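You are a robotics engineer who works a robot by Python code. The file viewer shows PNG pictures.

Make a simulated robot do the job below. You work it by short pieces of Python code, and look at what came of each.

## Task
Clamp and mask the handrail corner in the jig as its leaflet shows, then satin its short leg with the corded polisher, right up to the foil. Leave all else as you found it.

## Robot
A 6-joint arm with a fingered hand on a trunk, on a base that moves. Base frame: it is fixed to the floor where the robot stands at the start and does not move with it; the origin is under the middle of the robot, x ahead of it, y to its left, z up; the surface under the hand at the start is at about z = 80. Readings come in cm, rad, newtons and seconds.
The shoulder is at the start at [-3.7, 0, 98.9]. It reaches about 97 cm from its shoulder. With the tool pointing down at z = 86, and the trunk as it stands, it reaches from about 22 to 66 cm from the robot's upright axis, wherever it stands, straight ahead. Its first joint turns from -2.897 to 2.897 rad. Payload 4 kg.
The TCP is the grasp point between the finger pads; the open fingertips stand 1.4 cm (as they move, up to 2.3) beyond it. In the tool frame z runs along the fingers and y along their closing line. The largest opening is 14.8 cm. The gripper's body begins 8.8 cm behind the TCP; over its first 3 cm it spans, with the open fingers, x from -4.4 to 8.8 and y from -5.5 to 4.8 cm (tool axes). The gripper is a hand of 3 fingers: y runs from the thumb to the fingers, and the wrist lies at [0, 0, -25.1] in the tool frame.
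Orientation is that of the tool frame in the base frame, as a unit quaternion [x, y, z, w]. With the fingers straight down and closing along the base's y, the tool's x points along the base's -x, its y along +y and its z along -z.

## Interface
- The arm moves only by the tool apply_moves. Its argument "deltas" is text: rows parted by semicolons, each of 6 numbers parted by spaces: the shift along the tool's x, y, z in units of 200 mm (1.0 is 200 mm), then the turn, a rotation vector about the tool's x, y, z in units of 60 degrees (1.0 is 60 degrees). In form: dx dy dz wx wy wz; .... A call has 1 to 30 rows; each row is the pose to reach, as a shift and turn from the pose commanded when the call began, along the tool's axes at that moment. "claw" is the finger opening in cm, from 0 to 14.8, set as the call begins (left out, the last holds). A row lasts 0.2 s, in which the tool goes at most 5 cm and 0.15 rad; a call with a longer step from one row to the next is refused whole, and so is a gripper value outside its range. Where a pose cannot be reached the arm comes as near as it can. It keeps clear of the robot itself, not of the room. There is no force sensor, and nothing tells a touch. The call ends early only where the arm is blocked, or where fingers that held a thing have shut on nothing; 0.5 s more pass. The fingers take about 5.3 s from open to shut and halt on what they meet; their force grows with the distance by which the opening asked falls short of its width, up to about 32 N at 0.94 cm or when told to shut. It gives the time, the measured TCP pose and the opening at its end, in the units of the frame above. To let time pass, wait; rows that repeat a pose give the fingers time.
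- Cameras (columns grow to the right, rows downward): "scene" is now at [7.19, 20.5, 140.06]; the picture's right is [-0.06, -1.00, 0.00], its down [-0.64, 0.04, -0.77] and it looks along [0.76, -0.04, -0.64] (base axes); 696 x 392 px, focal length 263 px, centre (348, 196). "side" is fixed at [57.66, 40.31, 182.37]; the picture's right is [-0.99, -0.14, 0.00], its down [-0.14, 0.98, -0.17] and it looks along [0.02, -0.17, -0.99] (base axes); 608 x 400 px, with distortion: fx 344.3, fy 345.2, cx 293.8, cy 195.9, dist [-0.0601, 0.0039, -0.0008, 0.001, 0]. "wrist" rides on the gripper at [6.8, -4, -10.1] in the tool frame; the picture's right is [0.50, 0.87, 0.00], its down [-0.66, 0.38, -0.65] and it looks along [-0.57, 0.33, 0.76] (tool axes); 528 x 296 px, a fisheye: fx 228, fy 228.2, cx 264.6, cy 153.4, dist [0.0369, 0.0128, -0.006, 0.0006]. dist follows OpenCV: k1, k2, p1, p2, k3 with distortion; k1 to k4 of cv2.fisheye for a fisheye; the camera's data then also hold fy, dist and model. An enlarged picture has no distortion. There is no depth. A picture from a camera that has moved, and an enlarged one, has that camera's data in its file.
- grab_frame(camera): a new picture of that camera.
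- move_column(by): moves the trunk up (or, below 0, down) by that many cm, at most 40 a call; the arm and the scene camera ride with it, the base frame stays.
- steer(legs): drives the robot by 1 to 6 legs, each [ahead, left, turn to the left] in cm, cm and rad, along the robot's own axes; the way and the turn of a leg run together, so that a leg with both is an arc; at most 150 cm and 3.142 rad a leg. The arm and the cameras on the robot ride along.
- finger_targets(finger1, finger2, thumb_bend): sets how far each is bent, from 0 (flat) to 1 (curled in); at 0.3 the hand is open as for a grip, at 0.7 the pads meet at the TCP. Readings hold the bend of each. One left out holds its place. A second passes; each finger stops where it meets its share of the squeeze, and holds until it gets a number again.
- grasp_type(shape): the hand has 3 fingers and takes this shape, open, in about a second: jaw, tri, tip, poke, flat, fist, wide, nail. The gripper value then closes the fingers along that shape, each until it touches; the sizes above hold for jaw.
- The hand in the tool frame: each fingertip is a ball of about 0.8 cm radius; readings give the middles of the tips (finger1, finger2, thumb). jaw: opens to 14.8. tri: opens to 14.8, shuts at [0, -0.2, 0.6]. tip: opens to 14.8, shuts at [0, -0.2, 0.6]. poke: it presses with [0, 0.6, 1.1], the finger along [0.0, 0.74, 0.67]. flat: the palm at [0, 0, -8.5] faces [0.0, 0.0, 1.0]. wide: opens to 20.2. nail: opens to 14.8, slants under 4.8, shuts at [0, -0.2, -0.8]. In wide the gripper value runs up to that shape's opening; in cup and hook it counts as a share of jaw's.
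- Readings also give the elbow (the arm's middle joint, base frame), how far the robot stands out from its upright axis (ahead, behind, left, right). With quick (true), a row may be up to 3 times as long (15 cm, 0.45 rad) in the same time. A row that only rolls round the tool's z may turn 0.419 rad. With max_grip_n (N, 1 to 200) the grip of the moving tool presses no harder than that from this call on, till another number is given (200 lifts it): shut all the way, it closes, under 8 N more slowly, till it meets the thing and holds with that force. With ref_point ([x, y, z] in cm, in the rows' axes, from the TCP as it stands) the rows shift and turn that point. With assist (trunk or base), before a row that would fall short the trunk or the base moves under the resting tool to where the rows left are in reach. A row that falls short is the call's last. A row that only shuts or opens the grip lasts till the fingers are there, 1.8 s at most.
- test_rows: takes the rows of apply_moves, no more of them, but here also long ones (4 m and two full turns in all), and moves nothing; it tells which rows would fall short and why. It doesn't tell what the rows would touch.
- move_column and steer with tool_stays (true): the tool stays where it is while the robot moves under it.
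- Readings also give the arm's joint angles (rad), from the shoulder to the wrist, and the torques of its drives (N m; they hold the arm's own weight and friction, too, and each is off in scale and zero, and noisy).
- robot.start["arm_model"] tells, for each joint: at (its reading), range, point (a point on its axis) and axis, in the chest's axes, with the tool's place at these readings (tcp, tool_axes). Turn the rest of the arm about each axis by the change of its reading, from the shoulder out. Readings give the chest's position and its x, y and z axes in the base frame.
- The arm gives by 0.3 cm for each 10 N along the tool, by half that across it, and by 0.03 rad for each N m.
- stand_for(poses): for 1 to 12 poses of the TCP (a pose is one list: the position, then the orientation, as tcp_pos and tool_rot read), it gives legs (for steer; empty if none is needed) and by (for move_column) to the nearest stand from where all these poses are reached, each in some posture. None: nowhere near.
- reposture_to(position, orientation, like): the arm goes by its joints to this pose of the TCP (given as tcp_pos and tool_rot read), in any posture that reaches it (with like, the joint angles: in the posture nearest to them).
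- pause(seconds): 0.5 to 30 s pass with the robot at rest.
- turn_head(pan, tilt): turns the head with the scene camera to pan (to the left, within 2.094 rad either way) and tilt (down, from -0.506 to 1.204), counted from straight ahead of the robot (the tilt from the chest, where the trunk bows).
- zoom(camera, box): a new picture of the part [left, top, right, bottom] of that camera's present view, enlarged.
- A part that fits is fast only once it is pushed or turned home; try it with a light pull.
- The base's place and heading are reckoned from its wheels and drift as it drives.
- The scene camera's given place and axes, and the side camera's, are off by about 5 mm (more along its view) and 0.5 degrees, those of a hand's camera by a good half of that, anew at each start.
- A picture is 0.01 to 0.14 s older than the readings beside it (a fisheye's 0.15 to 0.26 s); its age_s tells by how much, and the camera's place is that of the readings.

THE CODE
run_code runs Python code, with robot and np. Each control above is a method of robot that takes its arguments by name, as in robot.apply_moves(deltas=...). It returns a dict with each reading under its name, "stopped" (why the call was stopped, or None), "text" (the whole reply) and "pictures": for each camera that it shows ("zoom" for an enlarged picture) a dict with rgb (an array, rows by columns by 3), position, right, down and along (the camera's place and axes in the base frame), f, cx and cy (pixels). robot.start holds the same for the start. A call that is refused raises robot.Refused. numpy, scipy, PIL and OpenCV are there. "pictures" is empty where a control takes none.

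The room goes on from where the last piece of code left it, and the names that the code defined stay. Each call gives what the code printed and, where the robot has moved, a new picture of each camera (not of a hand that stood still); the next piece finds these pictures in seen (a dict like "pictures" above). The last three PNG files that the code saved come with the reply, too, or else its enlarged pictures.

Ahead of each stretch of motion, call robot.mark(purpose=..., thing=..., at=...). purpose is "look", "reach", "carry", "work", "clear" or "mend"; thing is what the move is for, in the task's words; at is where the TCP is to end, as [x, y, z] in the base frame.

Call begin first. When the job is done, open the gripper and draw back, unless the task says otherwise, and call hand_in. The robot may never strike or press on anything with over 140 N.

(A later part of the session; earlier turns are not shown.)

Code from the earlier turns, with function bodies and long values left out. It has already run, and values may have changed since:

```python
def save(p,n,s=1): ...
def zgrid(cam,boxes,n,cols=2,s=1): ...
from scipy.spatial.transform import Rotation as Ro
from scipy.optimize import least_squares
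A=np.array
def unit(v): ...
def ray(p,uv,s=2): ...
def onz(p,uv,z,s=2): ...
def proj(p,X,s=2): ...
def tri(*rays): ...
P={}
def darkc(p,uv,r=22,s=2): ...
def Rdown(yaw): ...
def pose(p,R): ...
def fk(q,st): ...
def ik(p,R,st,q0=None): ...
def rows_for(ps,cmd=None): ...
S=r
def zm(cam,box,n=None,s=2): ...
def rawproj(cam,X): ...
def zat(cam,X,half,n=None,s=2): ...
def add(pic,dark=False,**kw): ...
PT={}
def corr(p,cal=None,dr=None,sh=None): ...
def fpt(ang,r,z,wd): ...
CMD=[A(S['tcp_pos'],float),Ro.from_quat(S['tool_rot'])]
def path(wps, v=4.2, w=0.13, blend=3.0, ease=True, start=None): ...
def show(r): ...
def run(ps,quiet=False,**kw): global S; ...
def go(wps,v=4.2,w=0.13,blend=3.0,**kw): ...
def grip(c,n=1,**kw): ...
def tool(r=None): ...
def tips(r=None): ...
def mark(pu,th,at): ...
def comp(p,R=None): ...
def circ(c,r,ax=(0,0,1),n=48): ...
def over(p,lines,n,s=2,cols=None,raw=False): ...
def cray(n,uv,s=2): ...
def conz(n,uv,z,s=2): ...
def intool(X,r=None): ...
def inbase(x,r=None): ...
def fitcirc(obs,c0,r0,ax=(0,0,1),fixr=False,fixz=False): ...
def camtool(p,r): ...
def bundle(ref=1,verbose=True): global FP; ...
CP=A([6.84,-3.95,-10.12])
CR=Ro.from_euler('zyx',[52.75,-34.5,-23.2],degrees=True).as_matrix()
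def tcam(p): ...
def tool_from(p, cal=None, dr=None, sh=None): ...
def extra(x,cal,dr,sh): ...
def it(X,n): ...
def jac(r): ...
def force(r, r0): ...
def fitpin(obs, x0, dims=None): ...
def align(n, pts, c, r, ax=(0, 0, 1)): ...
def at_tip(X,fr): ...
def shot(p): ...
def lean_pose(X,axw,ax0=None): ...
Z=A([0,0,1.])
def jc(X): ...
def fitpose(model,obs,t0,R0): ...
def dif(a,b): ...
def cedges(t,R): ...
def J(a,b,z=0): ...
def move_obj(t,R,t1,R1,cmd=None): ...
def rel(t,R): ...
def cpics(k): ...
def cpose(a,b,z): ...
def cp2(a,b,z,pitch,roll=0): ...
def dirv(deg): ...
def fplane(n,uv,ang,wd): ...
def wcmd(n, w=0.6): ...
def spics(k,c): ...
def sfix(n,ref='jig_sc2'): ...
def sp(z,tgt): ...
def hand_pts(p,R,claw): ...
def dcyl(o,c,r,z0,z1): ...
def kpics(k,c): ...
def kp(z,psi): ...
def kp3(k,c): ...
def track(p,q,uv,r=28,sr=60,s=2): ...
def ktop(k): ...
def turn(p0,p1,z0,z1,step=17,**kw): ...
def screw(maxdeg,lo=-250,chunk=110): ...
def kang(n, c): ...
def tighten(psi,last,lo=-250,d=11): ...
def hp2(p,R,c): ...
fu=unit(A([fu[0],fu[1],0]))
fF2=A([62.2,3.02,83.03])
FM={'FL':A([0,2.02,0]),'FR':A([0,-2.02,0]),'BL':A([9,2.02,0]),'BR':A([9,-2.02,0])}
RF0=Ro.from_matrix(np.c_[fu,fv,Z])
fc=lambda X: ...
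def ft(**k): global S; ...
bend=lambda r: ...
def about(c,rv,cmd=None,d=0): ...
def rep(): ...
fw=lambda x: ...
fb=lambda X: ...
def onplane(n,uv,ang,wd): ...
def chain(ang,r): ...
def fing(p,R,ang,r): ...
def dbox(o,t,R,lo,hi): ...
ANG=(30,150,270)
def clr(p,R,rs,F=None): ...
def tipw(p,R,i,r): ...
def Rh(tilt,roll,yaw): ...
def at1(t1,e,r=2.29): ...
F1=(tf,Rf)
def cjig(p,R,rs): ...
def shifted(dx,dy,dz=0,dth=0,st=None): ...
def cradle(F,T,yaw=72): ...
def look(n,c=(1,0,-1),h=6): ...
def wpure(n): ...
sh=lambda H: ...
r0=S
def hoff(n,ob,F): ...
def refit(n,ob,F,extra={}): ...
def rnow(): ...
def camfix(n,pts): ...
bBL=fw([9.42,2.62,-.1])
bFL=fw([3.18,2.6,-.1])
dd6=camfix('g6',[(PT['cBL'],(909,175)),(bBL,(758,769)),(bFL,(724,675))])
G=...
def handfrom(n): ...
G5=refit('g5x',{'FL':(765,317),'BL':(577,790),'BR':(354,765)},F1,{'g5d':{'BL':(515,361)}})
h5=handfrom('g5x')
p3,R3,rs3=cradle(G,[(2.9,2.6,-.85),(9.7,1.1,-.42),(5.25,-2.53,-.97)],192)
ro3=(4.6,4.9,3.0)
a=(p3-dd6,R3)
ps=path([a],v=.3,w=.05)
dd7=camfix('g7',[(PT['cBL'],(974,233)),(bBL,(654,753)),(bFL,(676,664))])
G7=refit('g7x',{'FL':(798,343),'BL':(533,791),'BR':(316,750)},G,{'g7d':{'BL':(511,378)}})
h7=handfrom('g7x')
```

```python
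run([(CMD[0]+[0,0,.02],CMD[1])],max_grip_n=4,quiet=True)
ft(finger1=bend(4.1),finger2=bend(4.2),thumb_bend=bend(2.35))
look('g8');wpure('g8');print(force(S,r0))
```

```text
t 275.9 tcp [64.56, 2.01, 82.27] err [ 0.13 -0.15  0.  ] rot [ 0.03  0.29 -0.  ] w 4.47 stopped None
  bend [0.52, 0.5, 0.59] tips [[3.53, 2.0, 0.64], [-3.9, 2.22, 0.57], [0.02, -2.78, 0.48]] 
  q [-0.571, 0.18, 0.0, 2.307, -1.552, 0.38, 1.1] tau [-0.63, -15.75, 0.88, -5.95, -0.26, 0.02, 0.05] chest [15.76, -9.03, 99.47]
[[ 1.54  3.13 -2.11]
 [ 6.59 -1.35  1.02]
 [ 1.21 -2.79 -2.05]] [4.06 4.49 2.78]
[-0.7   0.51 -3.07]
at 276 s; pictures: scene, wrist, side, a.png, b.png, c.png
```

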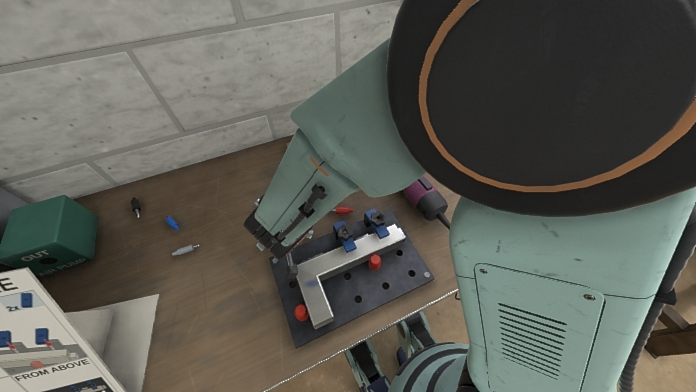

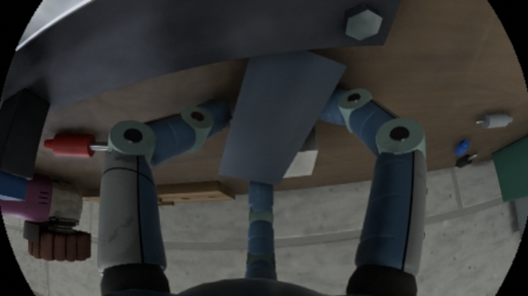

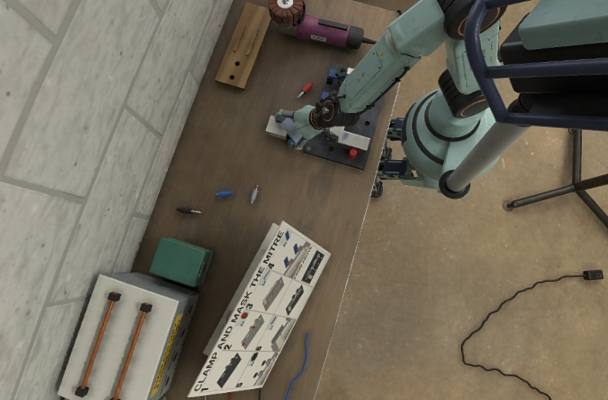

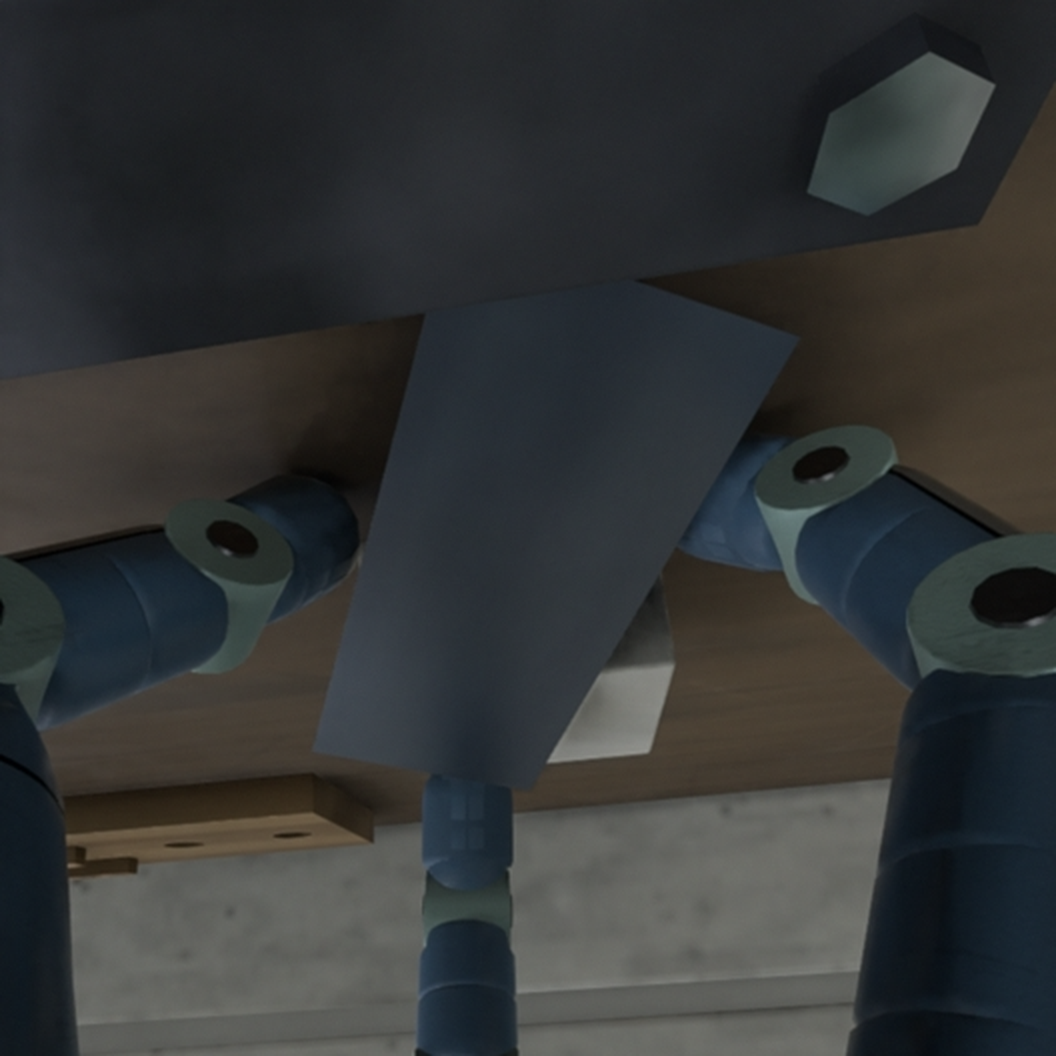

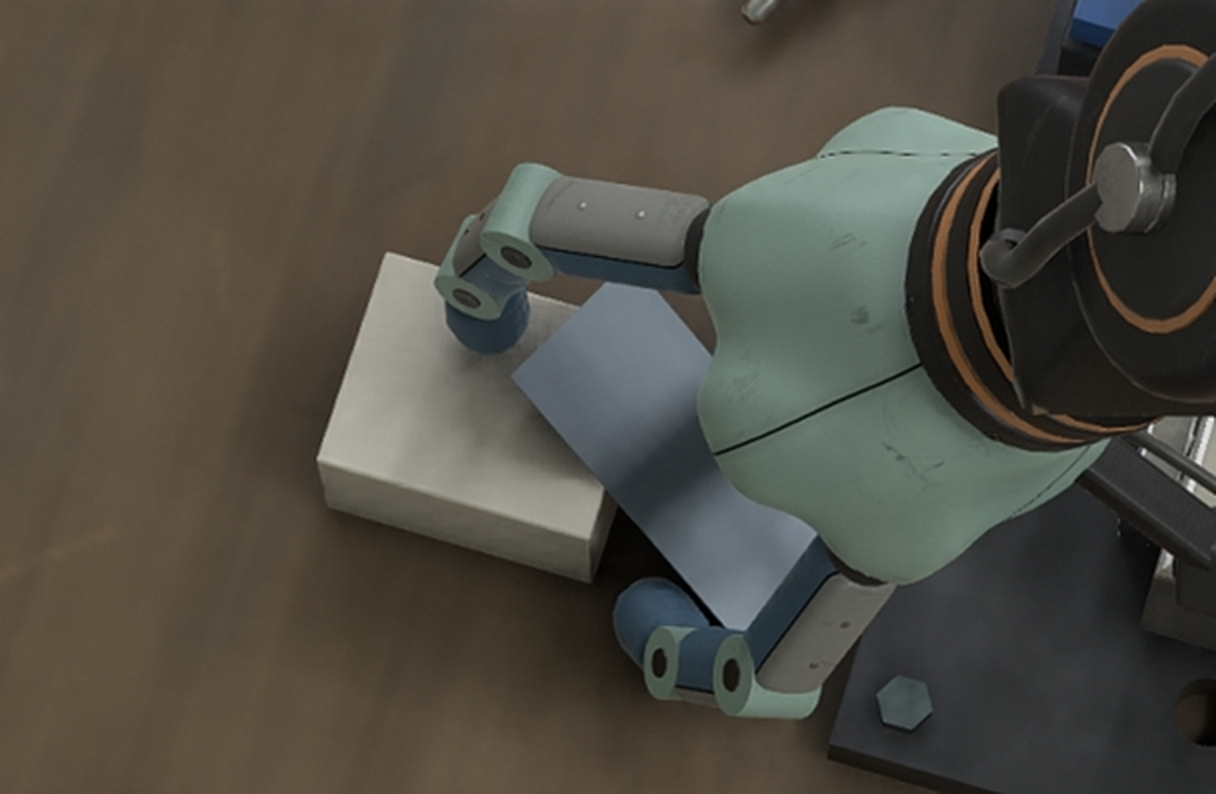

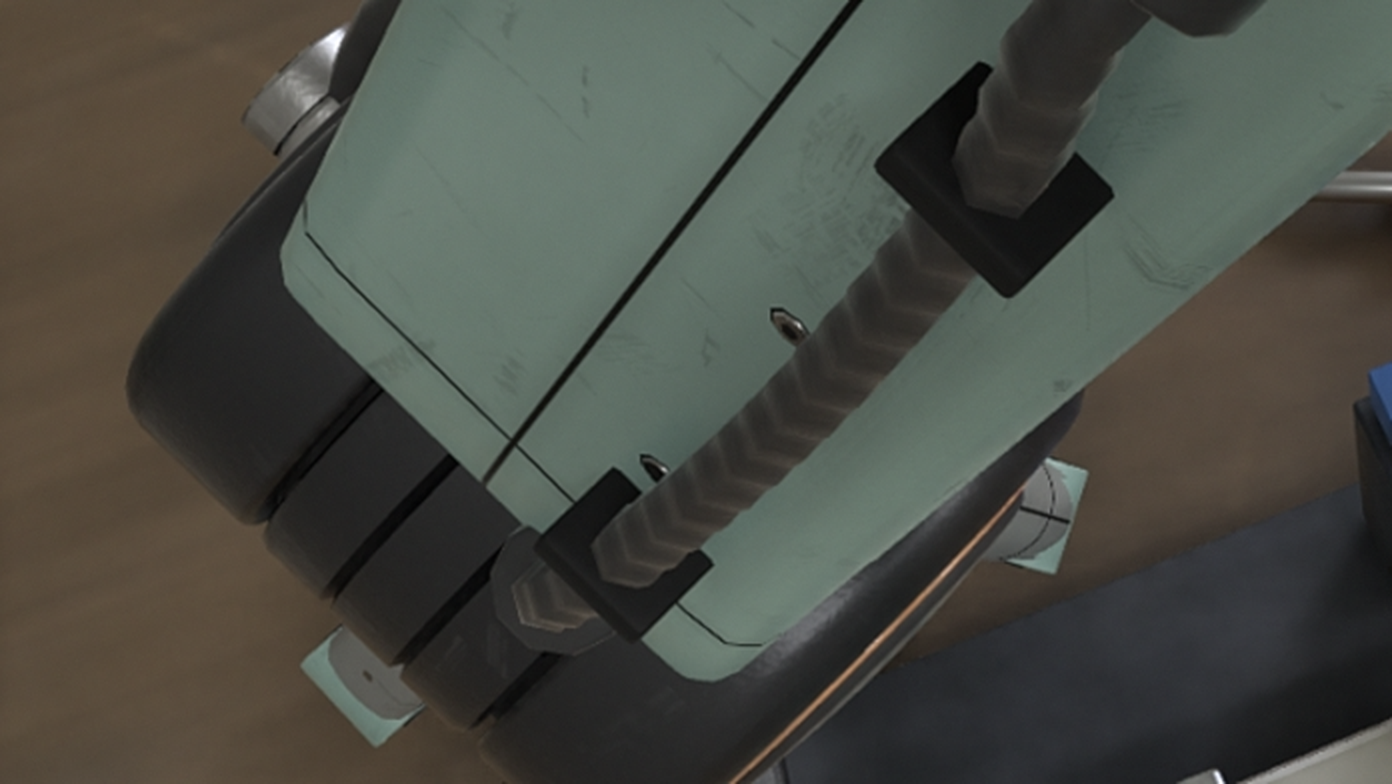

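```python
run([(CMD[0]+[.08,-.04,.13],CMD[1])]*2)
if rnow()[2]>2.5: ft(finger1=bend(4.05),finger2=bend(4.15),thumb_bend=bend(2.35))
look('g9');wpure('g9');print(force(S,r0))
```

```text
t 276.8 tcp [64.46, 1.97, 82.35] err [-0.05 -0.15 -0.05] rot [0.06 0.14 0.12] w 4.5 stopped None
  bend [0.52, 0.51, 0.6] tips [[3.58, 2.0, 0.52], [-3.89, 2.24, 0.66], [-0.02, -2.7, 0.59]] 
  q [-0.569, 0.178, 0.0, 2.306, -1.552, 0.379, 1.096] tau [-0.6, -17.92, 0.58, -6.49, -0.16, 0.4, -0.04] chest [15.77, -9.02, 99.47]
t 277.6 tcp [64.5, 1.99, 82.31] err [-0.01 -0.13 -0.09] rot [0.06 0.14 0.12] w 4.31 stopped None
  bend [0.52, 0.51, 0.61] tips [[3.58, 2.0, 0.52], [-3.89, 2.24, 0.66], [0.03, -2.47, 0.64]] 
  q [-0.569, 0.18, 0.0, 2.306, -1.559, 0.379, 1.105] tau [-0.5, -18.96, 0.98, -6.79, -0.22, 0.41, -0.02] chest [15.79, -9.02, 99.47]
[[ 1.39  3.13 -1.99]
 [ 6.58 -1.35  0.99]
 [ 1.4  -2.58 -2.06]] [4.1  4.49 2.47]
[-3.52 -0.78  4.81]
at 278 s; pictures: scene, wrist, side, a.png, b.png, c.png
```

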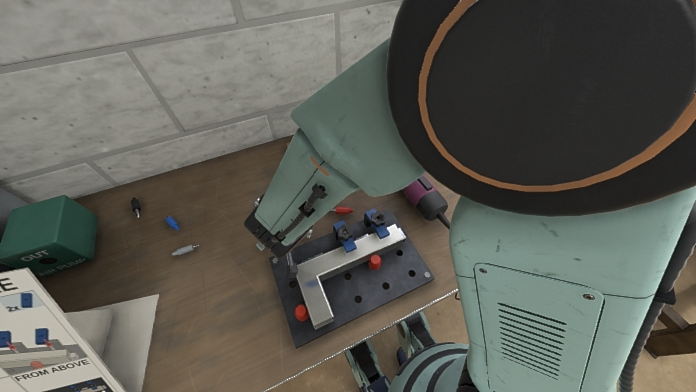

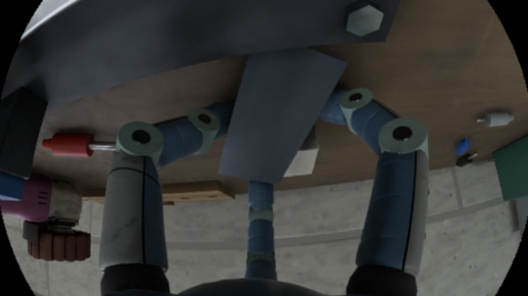

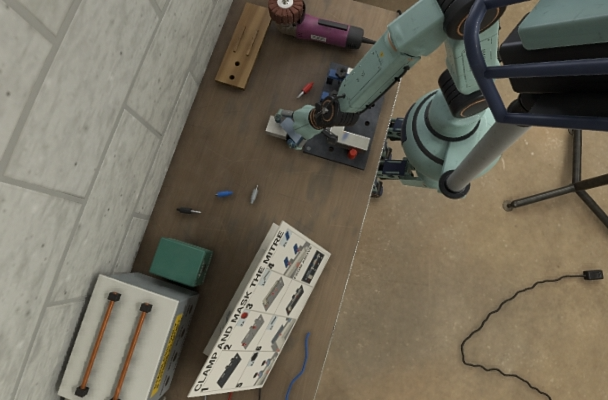

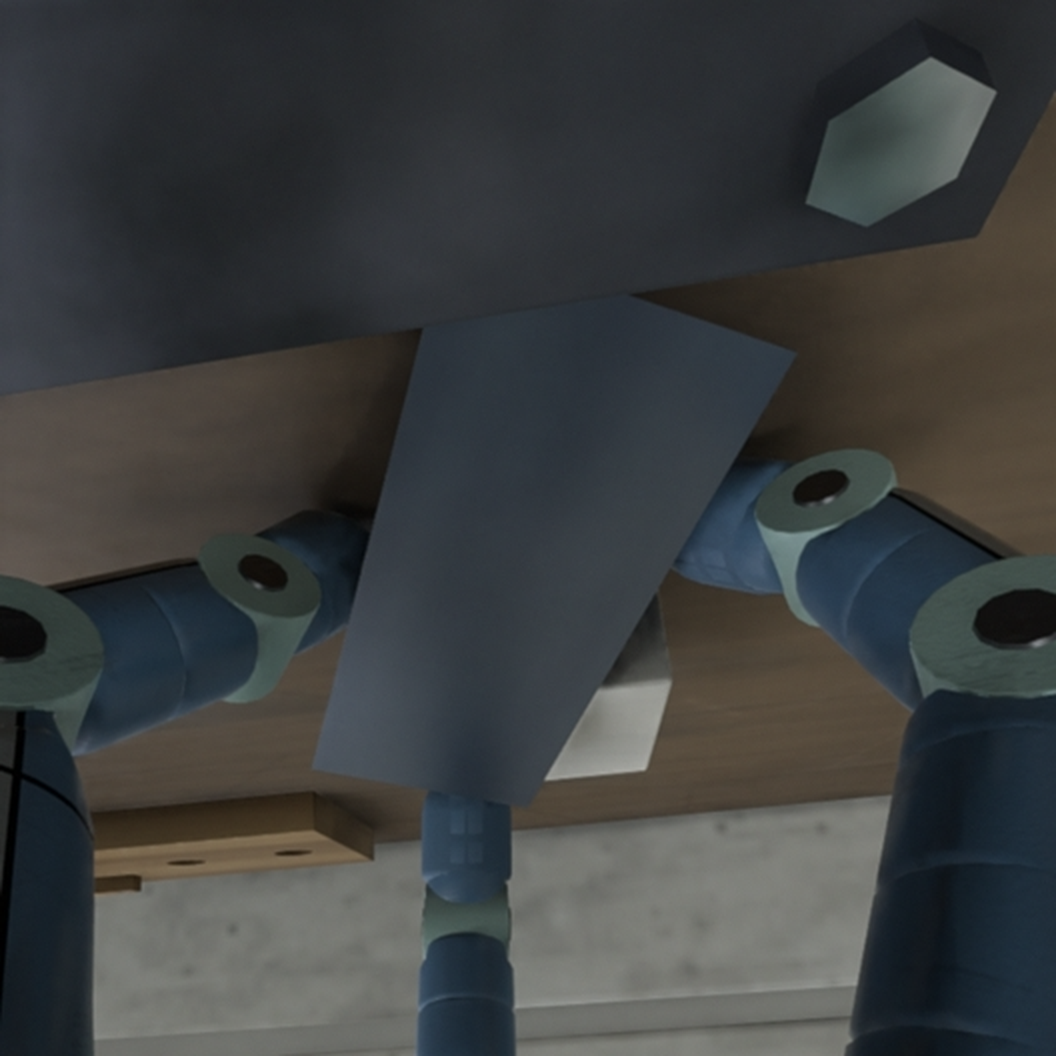

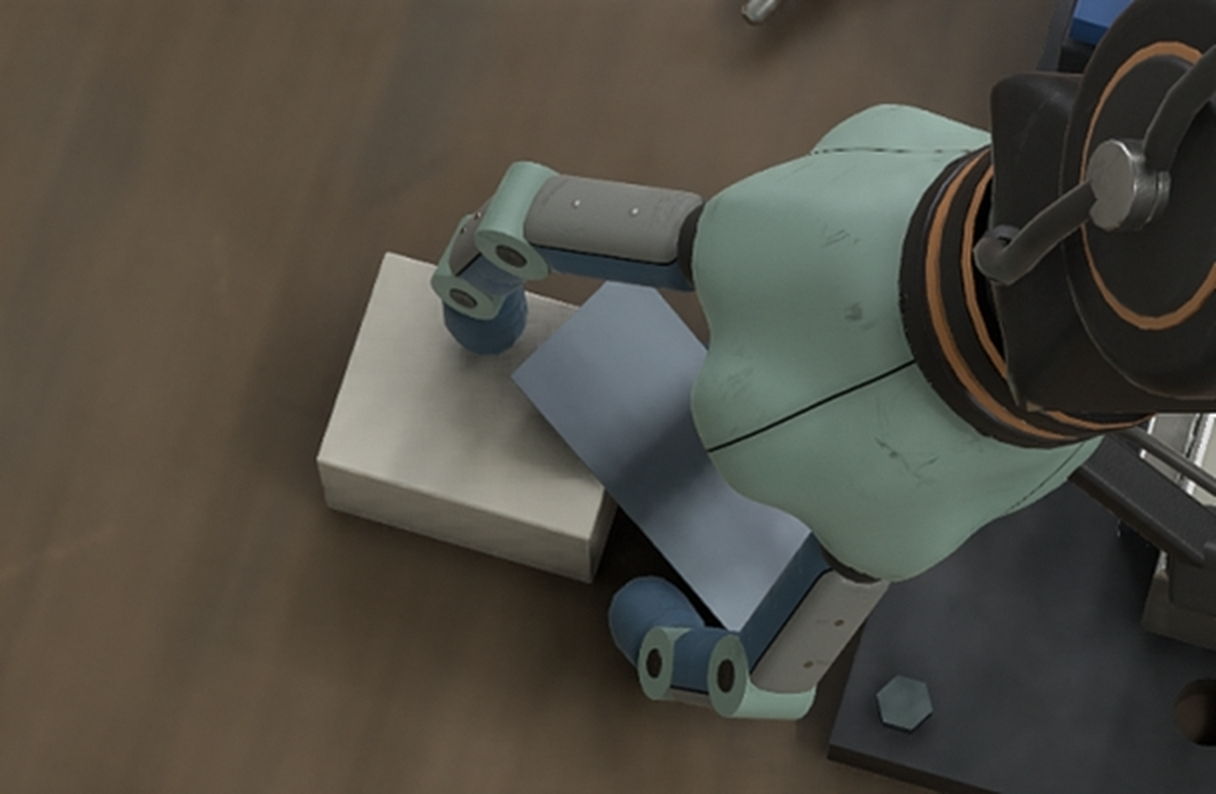

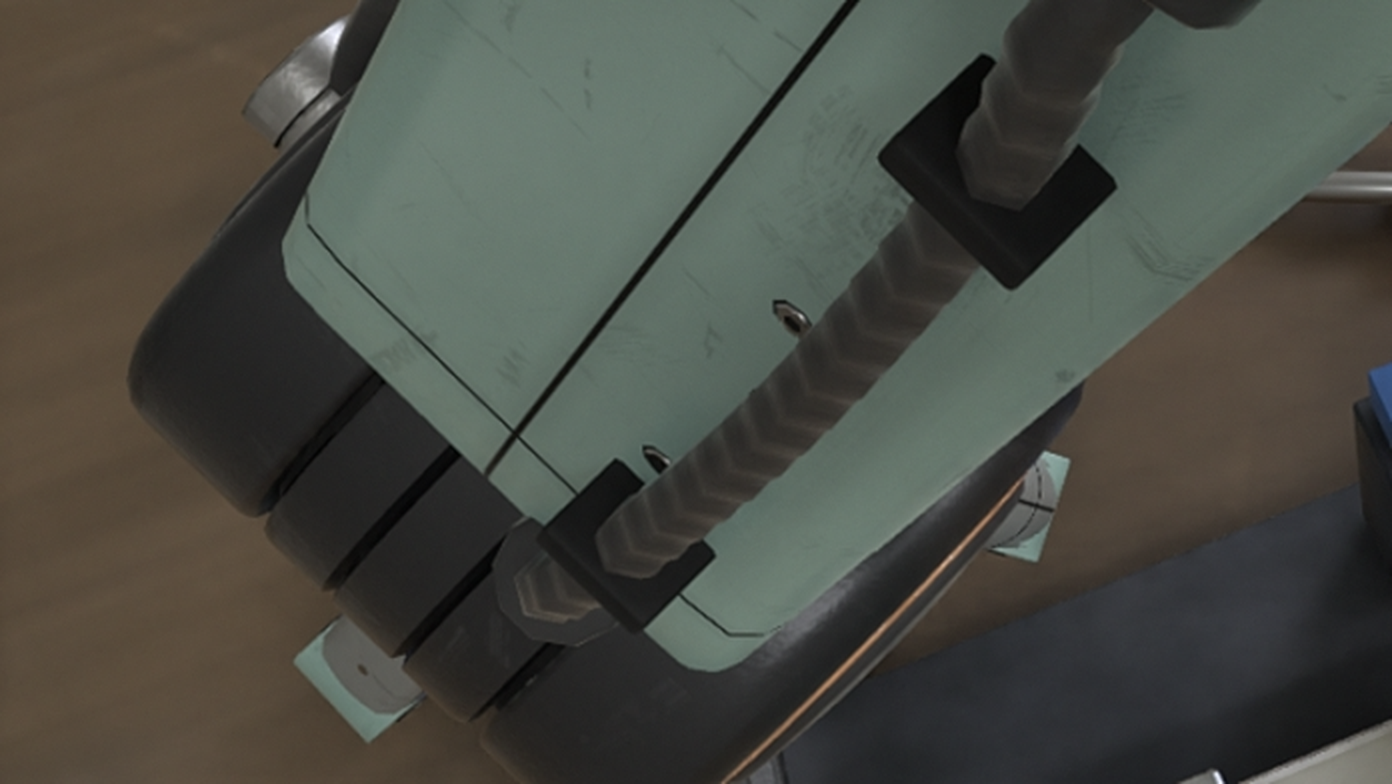

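```python
t1,t3=tipw(*CMD,0,4.08),tipw(*CMD,2,2.42)
a=about(t3,unit(t3-t1)*np.radians(4.2))
print(tipw(*a,1,3.7)-tipw(*CMD,1,4.49),ik(*a,S),cjig(a[0]+dd6,a[1],(4,4,2.4)))
assert tipw(*a,1,4.49)[2]>tipw(*CMD,1,4.49)[2] and min(cjig(a[0]+dd6,a[1],(4,4,2.4)).values())>.3
go([a],v=.2,w=.04,quiet=True)
ft(finger1=bend(3.95),finger2=bend(3.7),thumb_bend=bend(2.28))
look('g10');wpure('g10');print(force(S,r0))
```

```text
[-0.85  0.26 -0.09] (array([-0.6 ,  0.18,  0.  ,  2.35, -1.81,  0.45,  1.38]), 0.0) {'long': -0.06, 'short': -0.06, 'fence': 2.75, 'strap': 4.94, 'knob': 5.62, 'pin': 4.39}
Traceback (most recent call last):
  File "code118", line 4, in <module>
    assert tipw(*a,1,4.49)[2]>tipw(*CMD,1,4.49)[2] and min(cjig(a[0]+dd6,a[1],(4,4,2.4)).values())>.3
           ^^^^^^^^^^^^^^^^^^^^^^^^^^^^^^^^^^^^^^^^^^^^^^^^^^^^^^^^^^^^^^^^^^^^^^^^^^^^^^^^^^^^^^^^^^
AssertionError
at 278 s; pictures: none, as the robot has not moved
```

```python
t2=tipw(*CMD,1,4.49)
s=least_squares(lambda w:[tipw(*about(t1,[w[0],w[1],0]),1,4.49)[2]-t2[2]-.42,tipw(*about(t1,[w[0],w[1],0]),2,2.42)[2]-t3[2]-.25],[0,0])
a=about(t1,[*s.x,0])
print(np.degrees(s.x),tipw(*a,1,3.75)-tipw(*CMD,1,4.49),ik(*a,S),cjig(a[0]+dd6,a[1],(4,4,2.4)),cjig(CMD[0]+dd6,CMD[1],(4,4,2.4)))
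assert min(cjig(a[0]+dd6,a[1],(4,4,2.4)).values())>.2
go([a],v=.2,w=.04,quiet=True)
ft(finger1=bend(3.95),finger2=bend(3.75))
look('g10');wpure('g10');print(force(S,r0))
```

```text
[-2.92 -2.15] [-0.71  0.36  0.01] (array([-0.62,  0.19,  0.  ,  2.32, -1.63,  0.47,  1.19]), 0.0) {'long': 0.43, 'short': 0.43, 'fence': 3.18, 'strap': 5.1, 'knob': 5.78, 'pin': 4.7} {'long': 0.82, 'short': 0.82, 'fence': 3.34, 'strap': 4.97, 'knob': 5.74, 'pin': 5.19}
t 279.7 tcp [64.55, 2.14, 82.57] err [ 0.09 -0.05 -0.03] rot [0.13 0.26 0.12] w 4.1 stopped None
  bend [0.53, 0.53, 0.61] tips [[3.36, 2.04, 0.55], [-3.3, 1.92, 0.58], [0.03, -2.47, 0.64]] 
  q [-0.609, 0.19, 0.0, 2.318, -1.632, 0.457, 1.187] tau [-0.37, -18.35, 0.67, -6.67, -0.16, 0.45, -0.04] chest [15.79, -9.02, 99.47]
[[ 1.65  3.12 -1.85]
 [ 5.93 -1.01  1.15]
 [ 1.49 -2.48 -1.76]] [3.93 3.82 2.47]
[-2.78 -0.83  3.24]
at 280 s; pictures: scene, wrist, side, a.png, b.png, c.png
```

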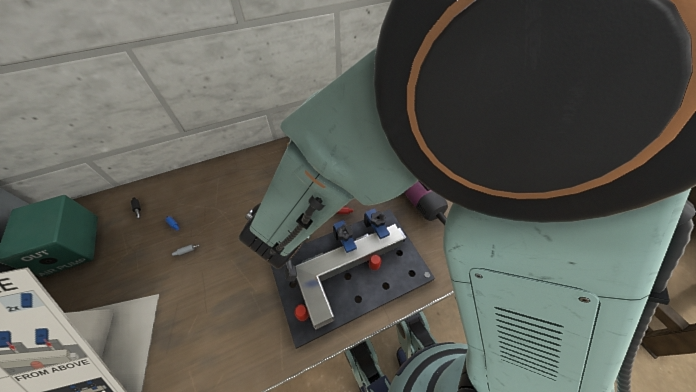

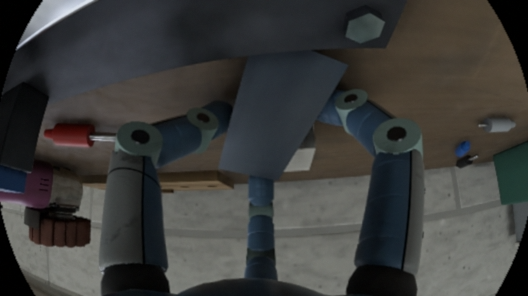

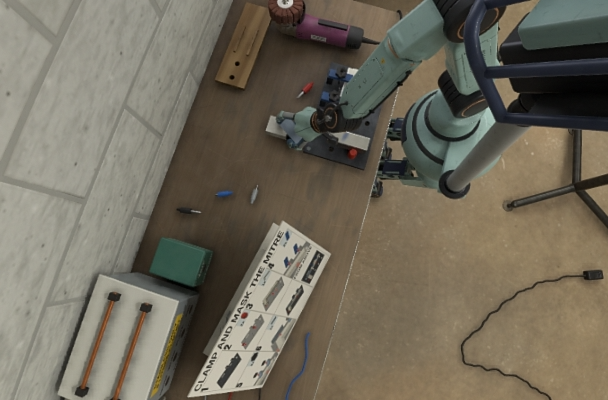

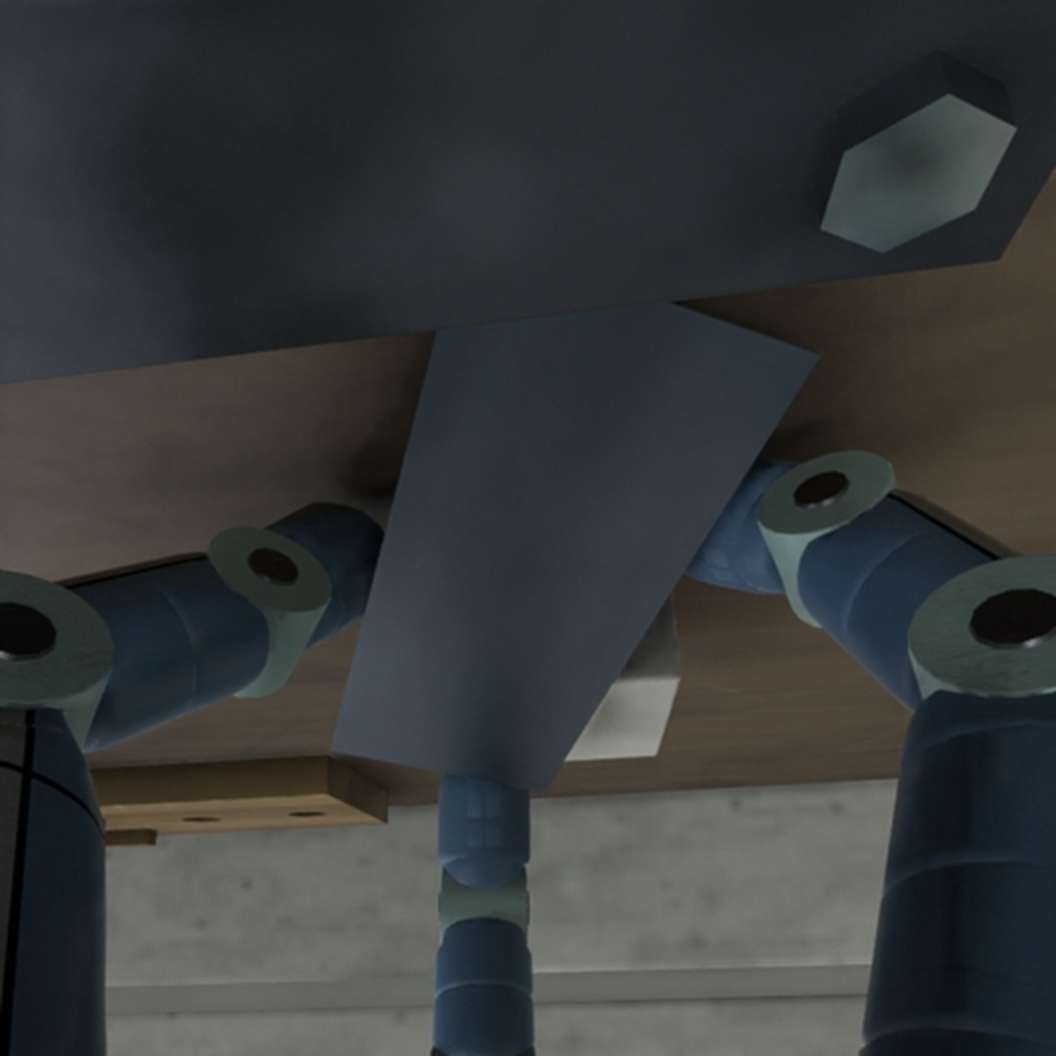

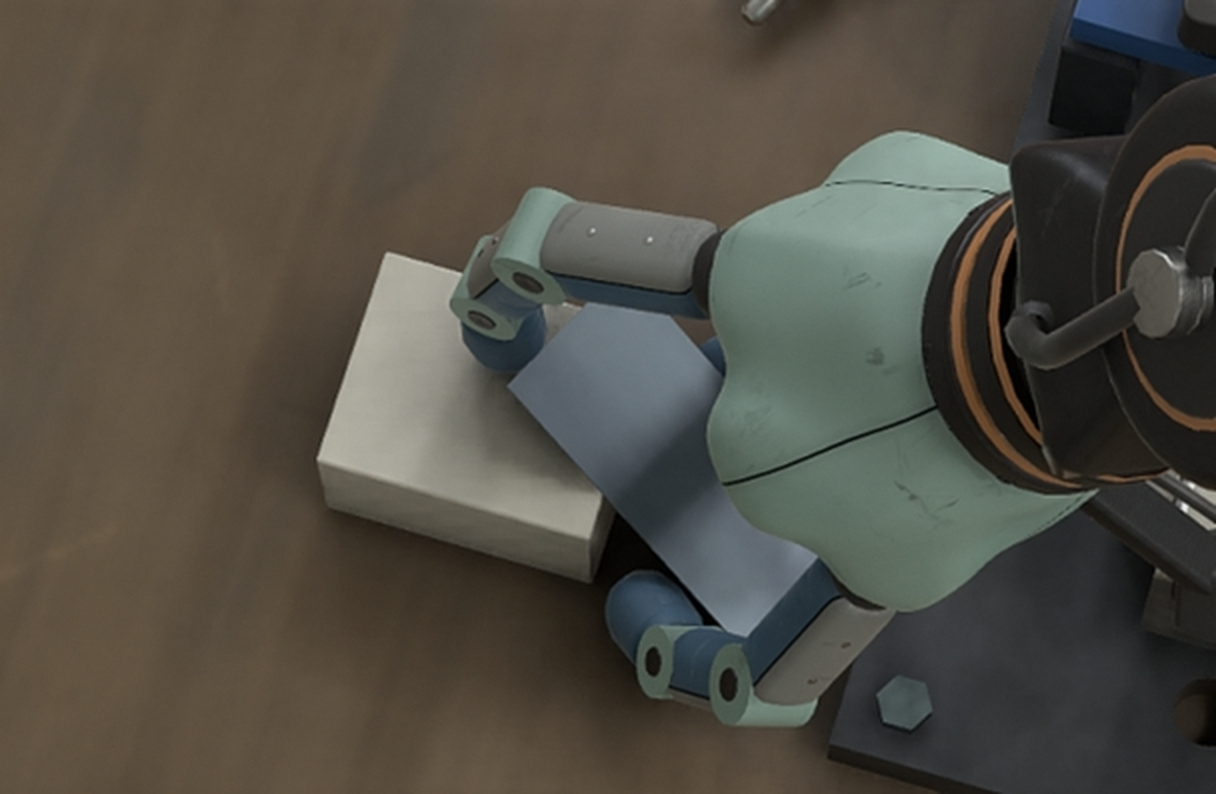

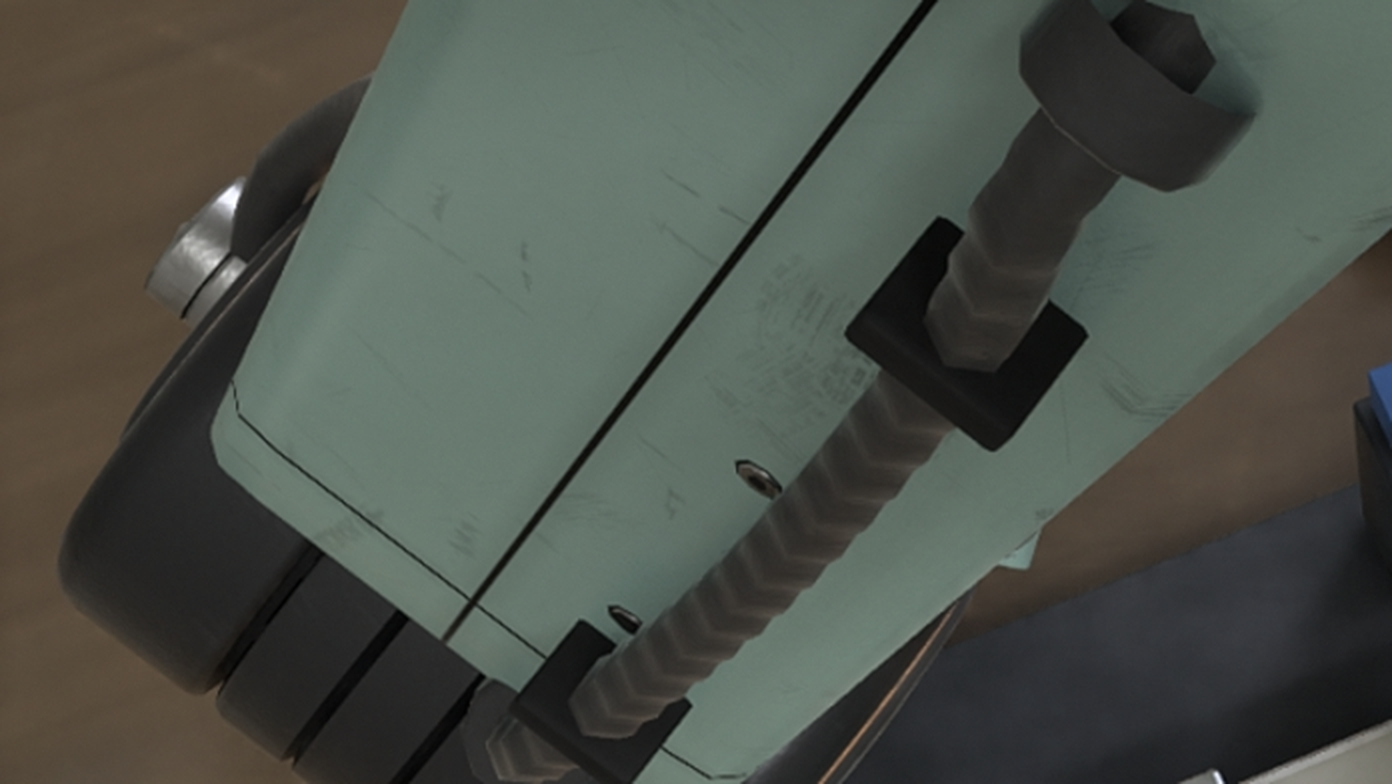

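```python
ft(finger2=bend(3.6),thumb_bend=bend(2.22))
P['g11']=zat('wrist',fw((1,0,-1)),6,None);wpure('g11');P['g11d']=zat('side',fF2+3*fu,9,None)
t2=tipw(*CMD,1,3.6);C0=tuple(CMD)
nrm=-CMD[1].apply(Z);ax=unit(np.cross(nrm,Z));print(np.degrees(np.arccos(nrm[2])),RF0.inv().apply(ax))
lev=lambda d:about(t2,ax*np.radians(d),C0,d=fu*min(d/8,1)*.55+Z*min(d/8,1)*.15)
run([lev(d) for d in(.7,2,3.7,5.5,7.5,9.5,11,12)])
look('g12');wpure('g12');save(P['g11d'],'c.png',2)
```

```text
t 280.6 tcp [64.55, 2.14, 82.57] err [ 0.09 -0.05 -0.03] rot [0.13 0.26 0.12] w 3.93 stopped None
  bend [0.53, 0.54, 0.62] tips [[3.36, 2.04, 0.55], [-3.3, 1.92, 0.58], [-0.03, -2.36, 0.61]] 
  q [-0.609, 0.19, 0.0, 2.318, -1.632, 0.457, 1.187] tau [-0.72, -18.35, 0.95, -6.63, -0.17, 0.53, -0.06] chest [15.79, -9.02, 99.47]
33.6822997965971 [0.09 1.   0.  ]
t 282.5 tcp [64.83, 2.02, 83.42] err [ 0.06 -0.14 -0.06] rot [ 0.12  0.12 -0.04] w 3.98 stopped None
  bend [0.53, 0.54, 0.62] tips [[3.36, 2.04, 0.55], [-3.3, 1.92, 0.58], [-0.03, -2.36, 0.61]] 
  q [-0.538, 0.176, 0.0, 2.171, -0.831, 0.426, 0.339] tau [-0.28, -19.68, 0.62, -7.81, -0.14, 0.18, -0.06] chest [15.8, -9.02, 99.47]
[[ 1.7   3.07 -0.74]
 [ 6.48 -1.11  1.25]
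 [ 1.63 -2.48 -0.65]] [3.93 3.82 2.36]
at 283 s; pictures: scene, wrist, side, a.png, b.png, c.png
```

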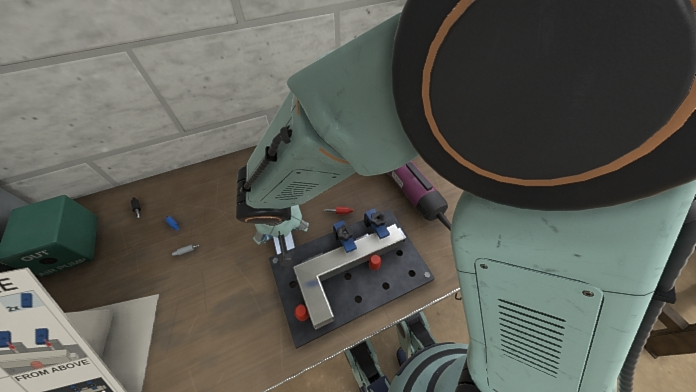

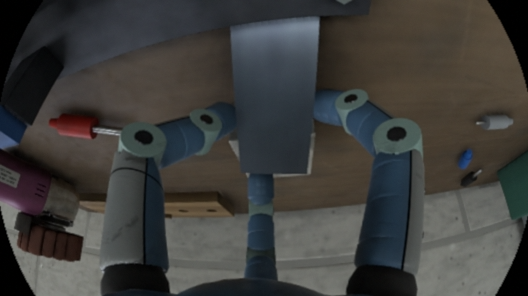

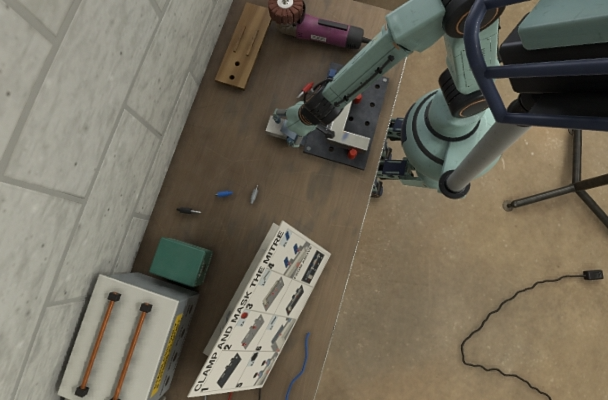

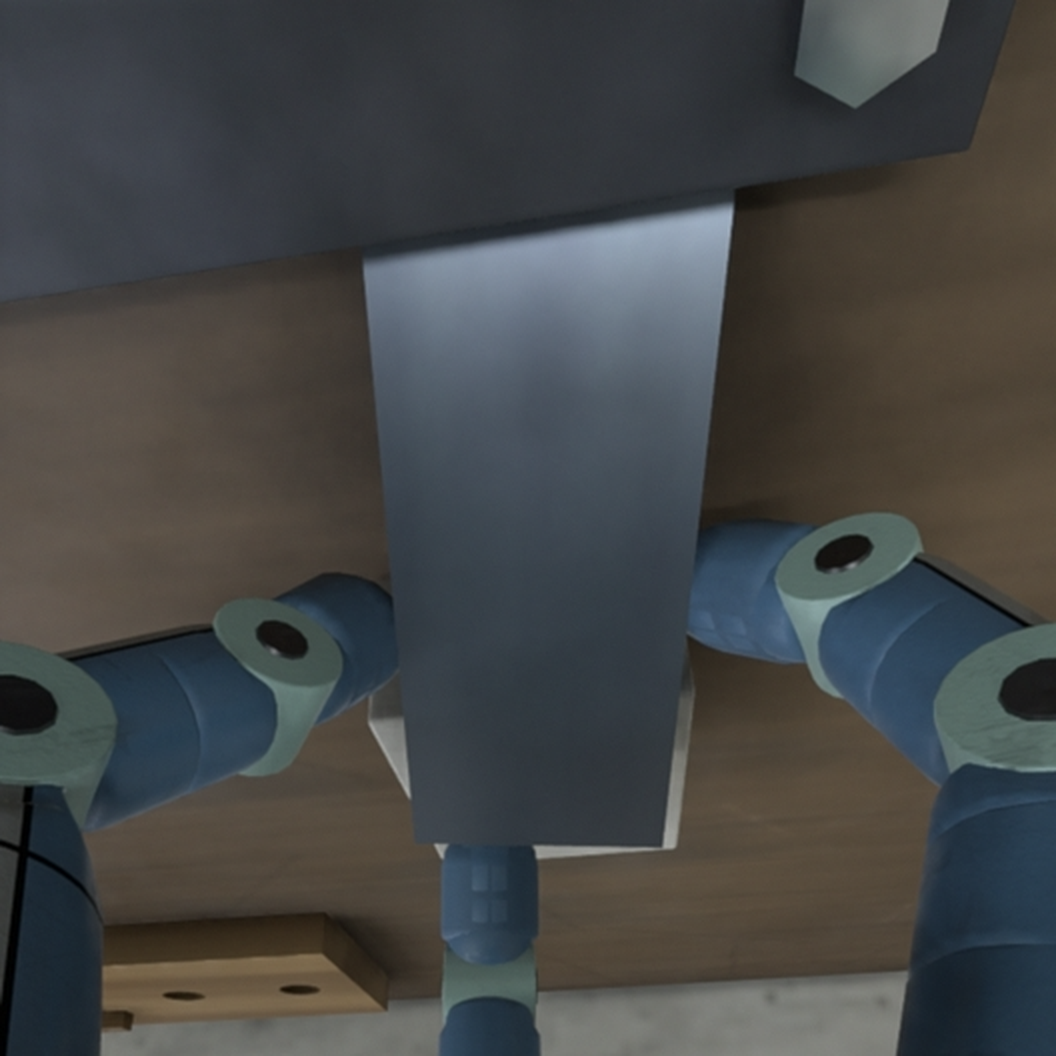

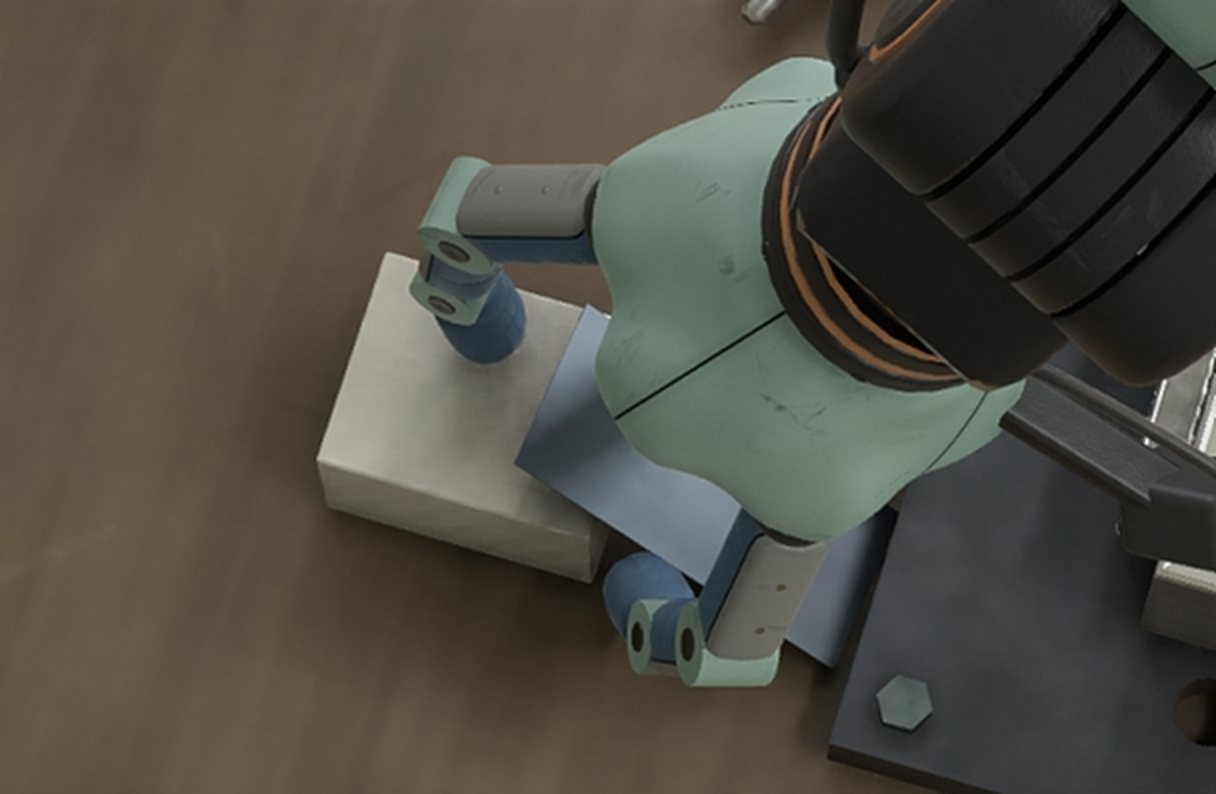

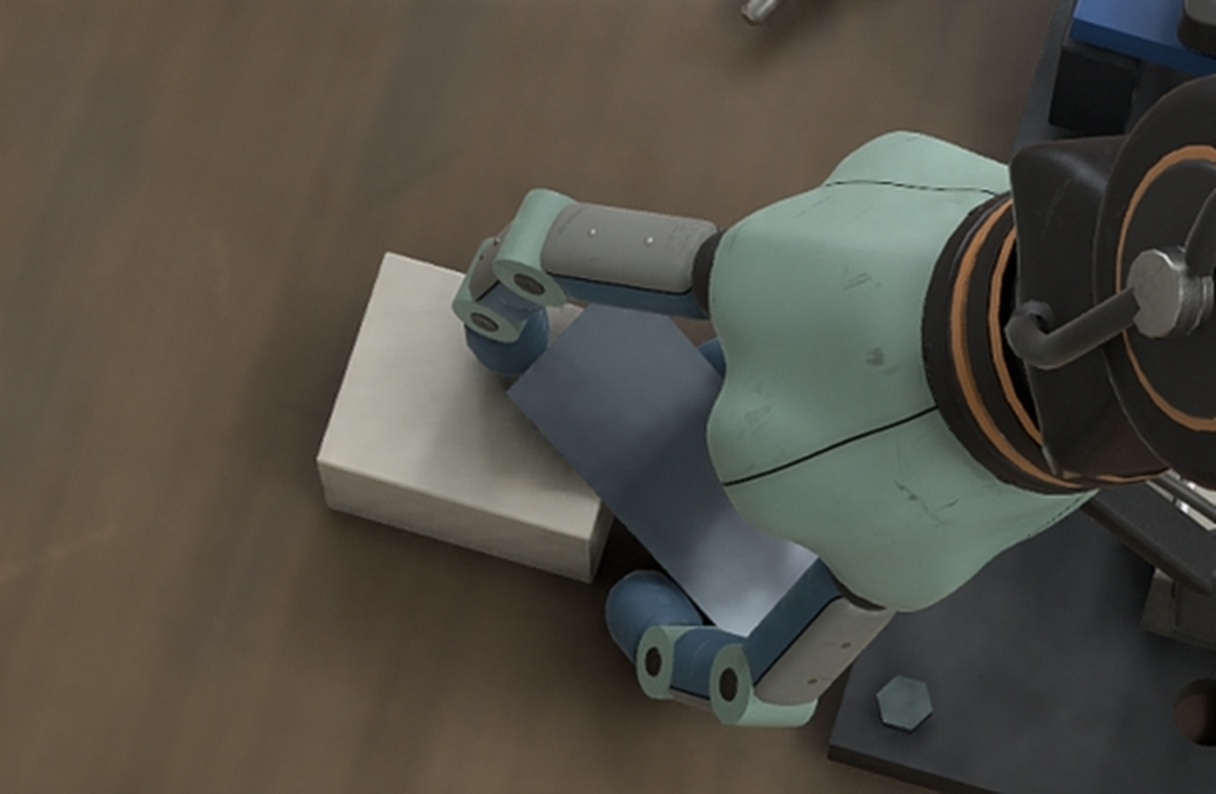

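```python
dd=camfix('g12',[(PT['cBL'],(969,149)),(bBL,(676,848)),(bFL,(694,686))])
P['g12x']=dict(P['g12'],position=P['g12']['position']+dd)
G=refit('g12x',{'BL':(662,847),'BR':(415,843)},G,{'g12d':{'BL':(515,462),'BR':(586,305),'FL':(832,668)}})
for c in clr(*handfrom('g12x'),(3.95,3.65,2.3),G):print(c)
P['g12s']=zat('scene',fw((-1,0,-2)),5,None)
L=[[G[1].apply(FM[k])+G[0] for k in('FL','FR','BR','BL','FL')]]
over(P['g12x'],L,'a.png');over(P['g12s'],L,'b.png');over(P['g12d'],L,'c.png')
```

```text
hand off [-0.07 -0.13  0.19] [ 1. -0.  0. -6. -1.  5.]
res [ 1. -1.  7. -1. -0. -4.  3. -3. -0. -1.]
[[-2.72, 3.12, -2.75], [-3.17, -0.89, -2.97], [5.0, 2.0, 1.75], [4.54, -2.01, 1.54]] [ -8.23 -30.01   3.51]
{'blk': 0.9, 'pl': 3.71, 'tab': 1.76, 'foil': -0.26, 'at': [4.71, 2.55, -0.25]}
{'blk': 0.7, 'pl': 9.2, 'tab': 3.76, 'foil': 0.7, 'at': [10.25, -0.94, -0.92]}
{'blk': 0.82, 'pl': 3.74, 'tab': 1.95, 'foil': 0.04, 'at': [5.49, -2.87, -0.14]}
at 283 s; pictures: a.png, b.png, c.png
```

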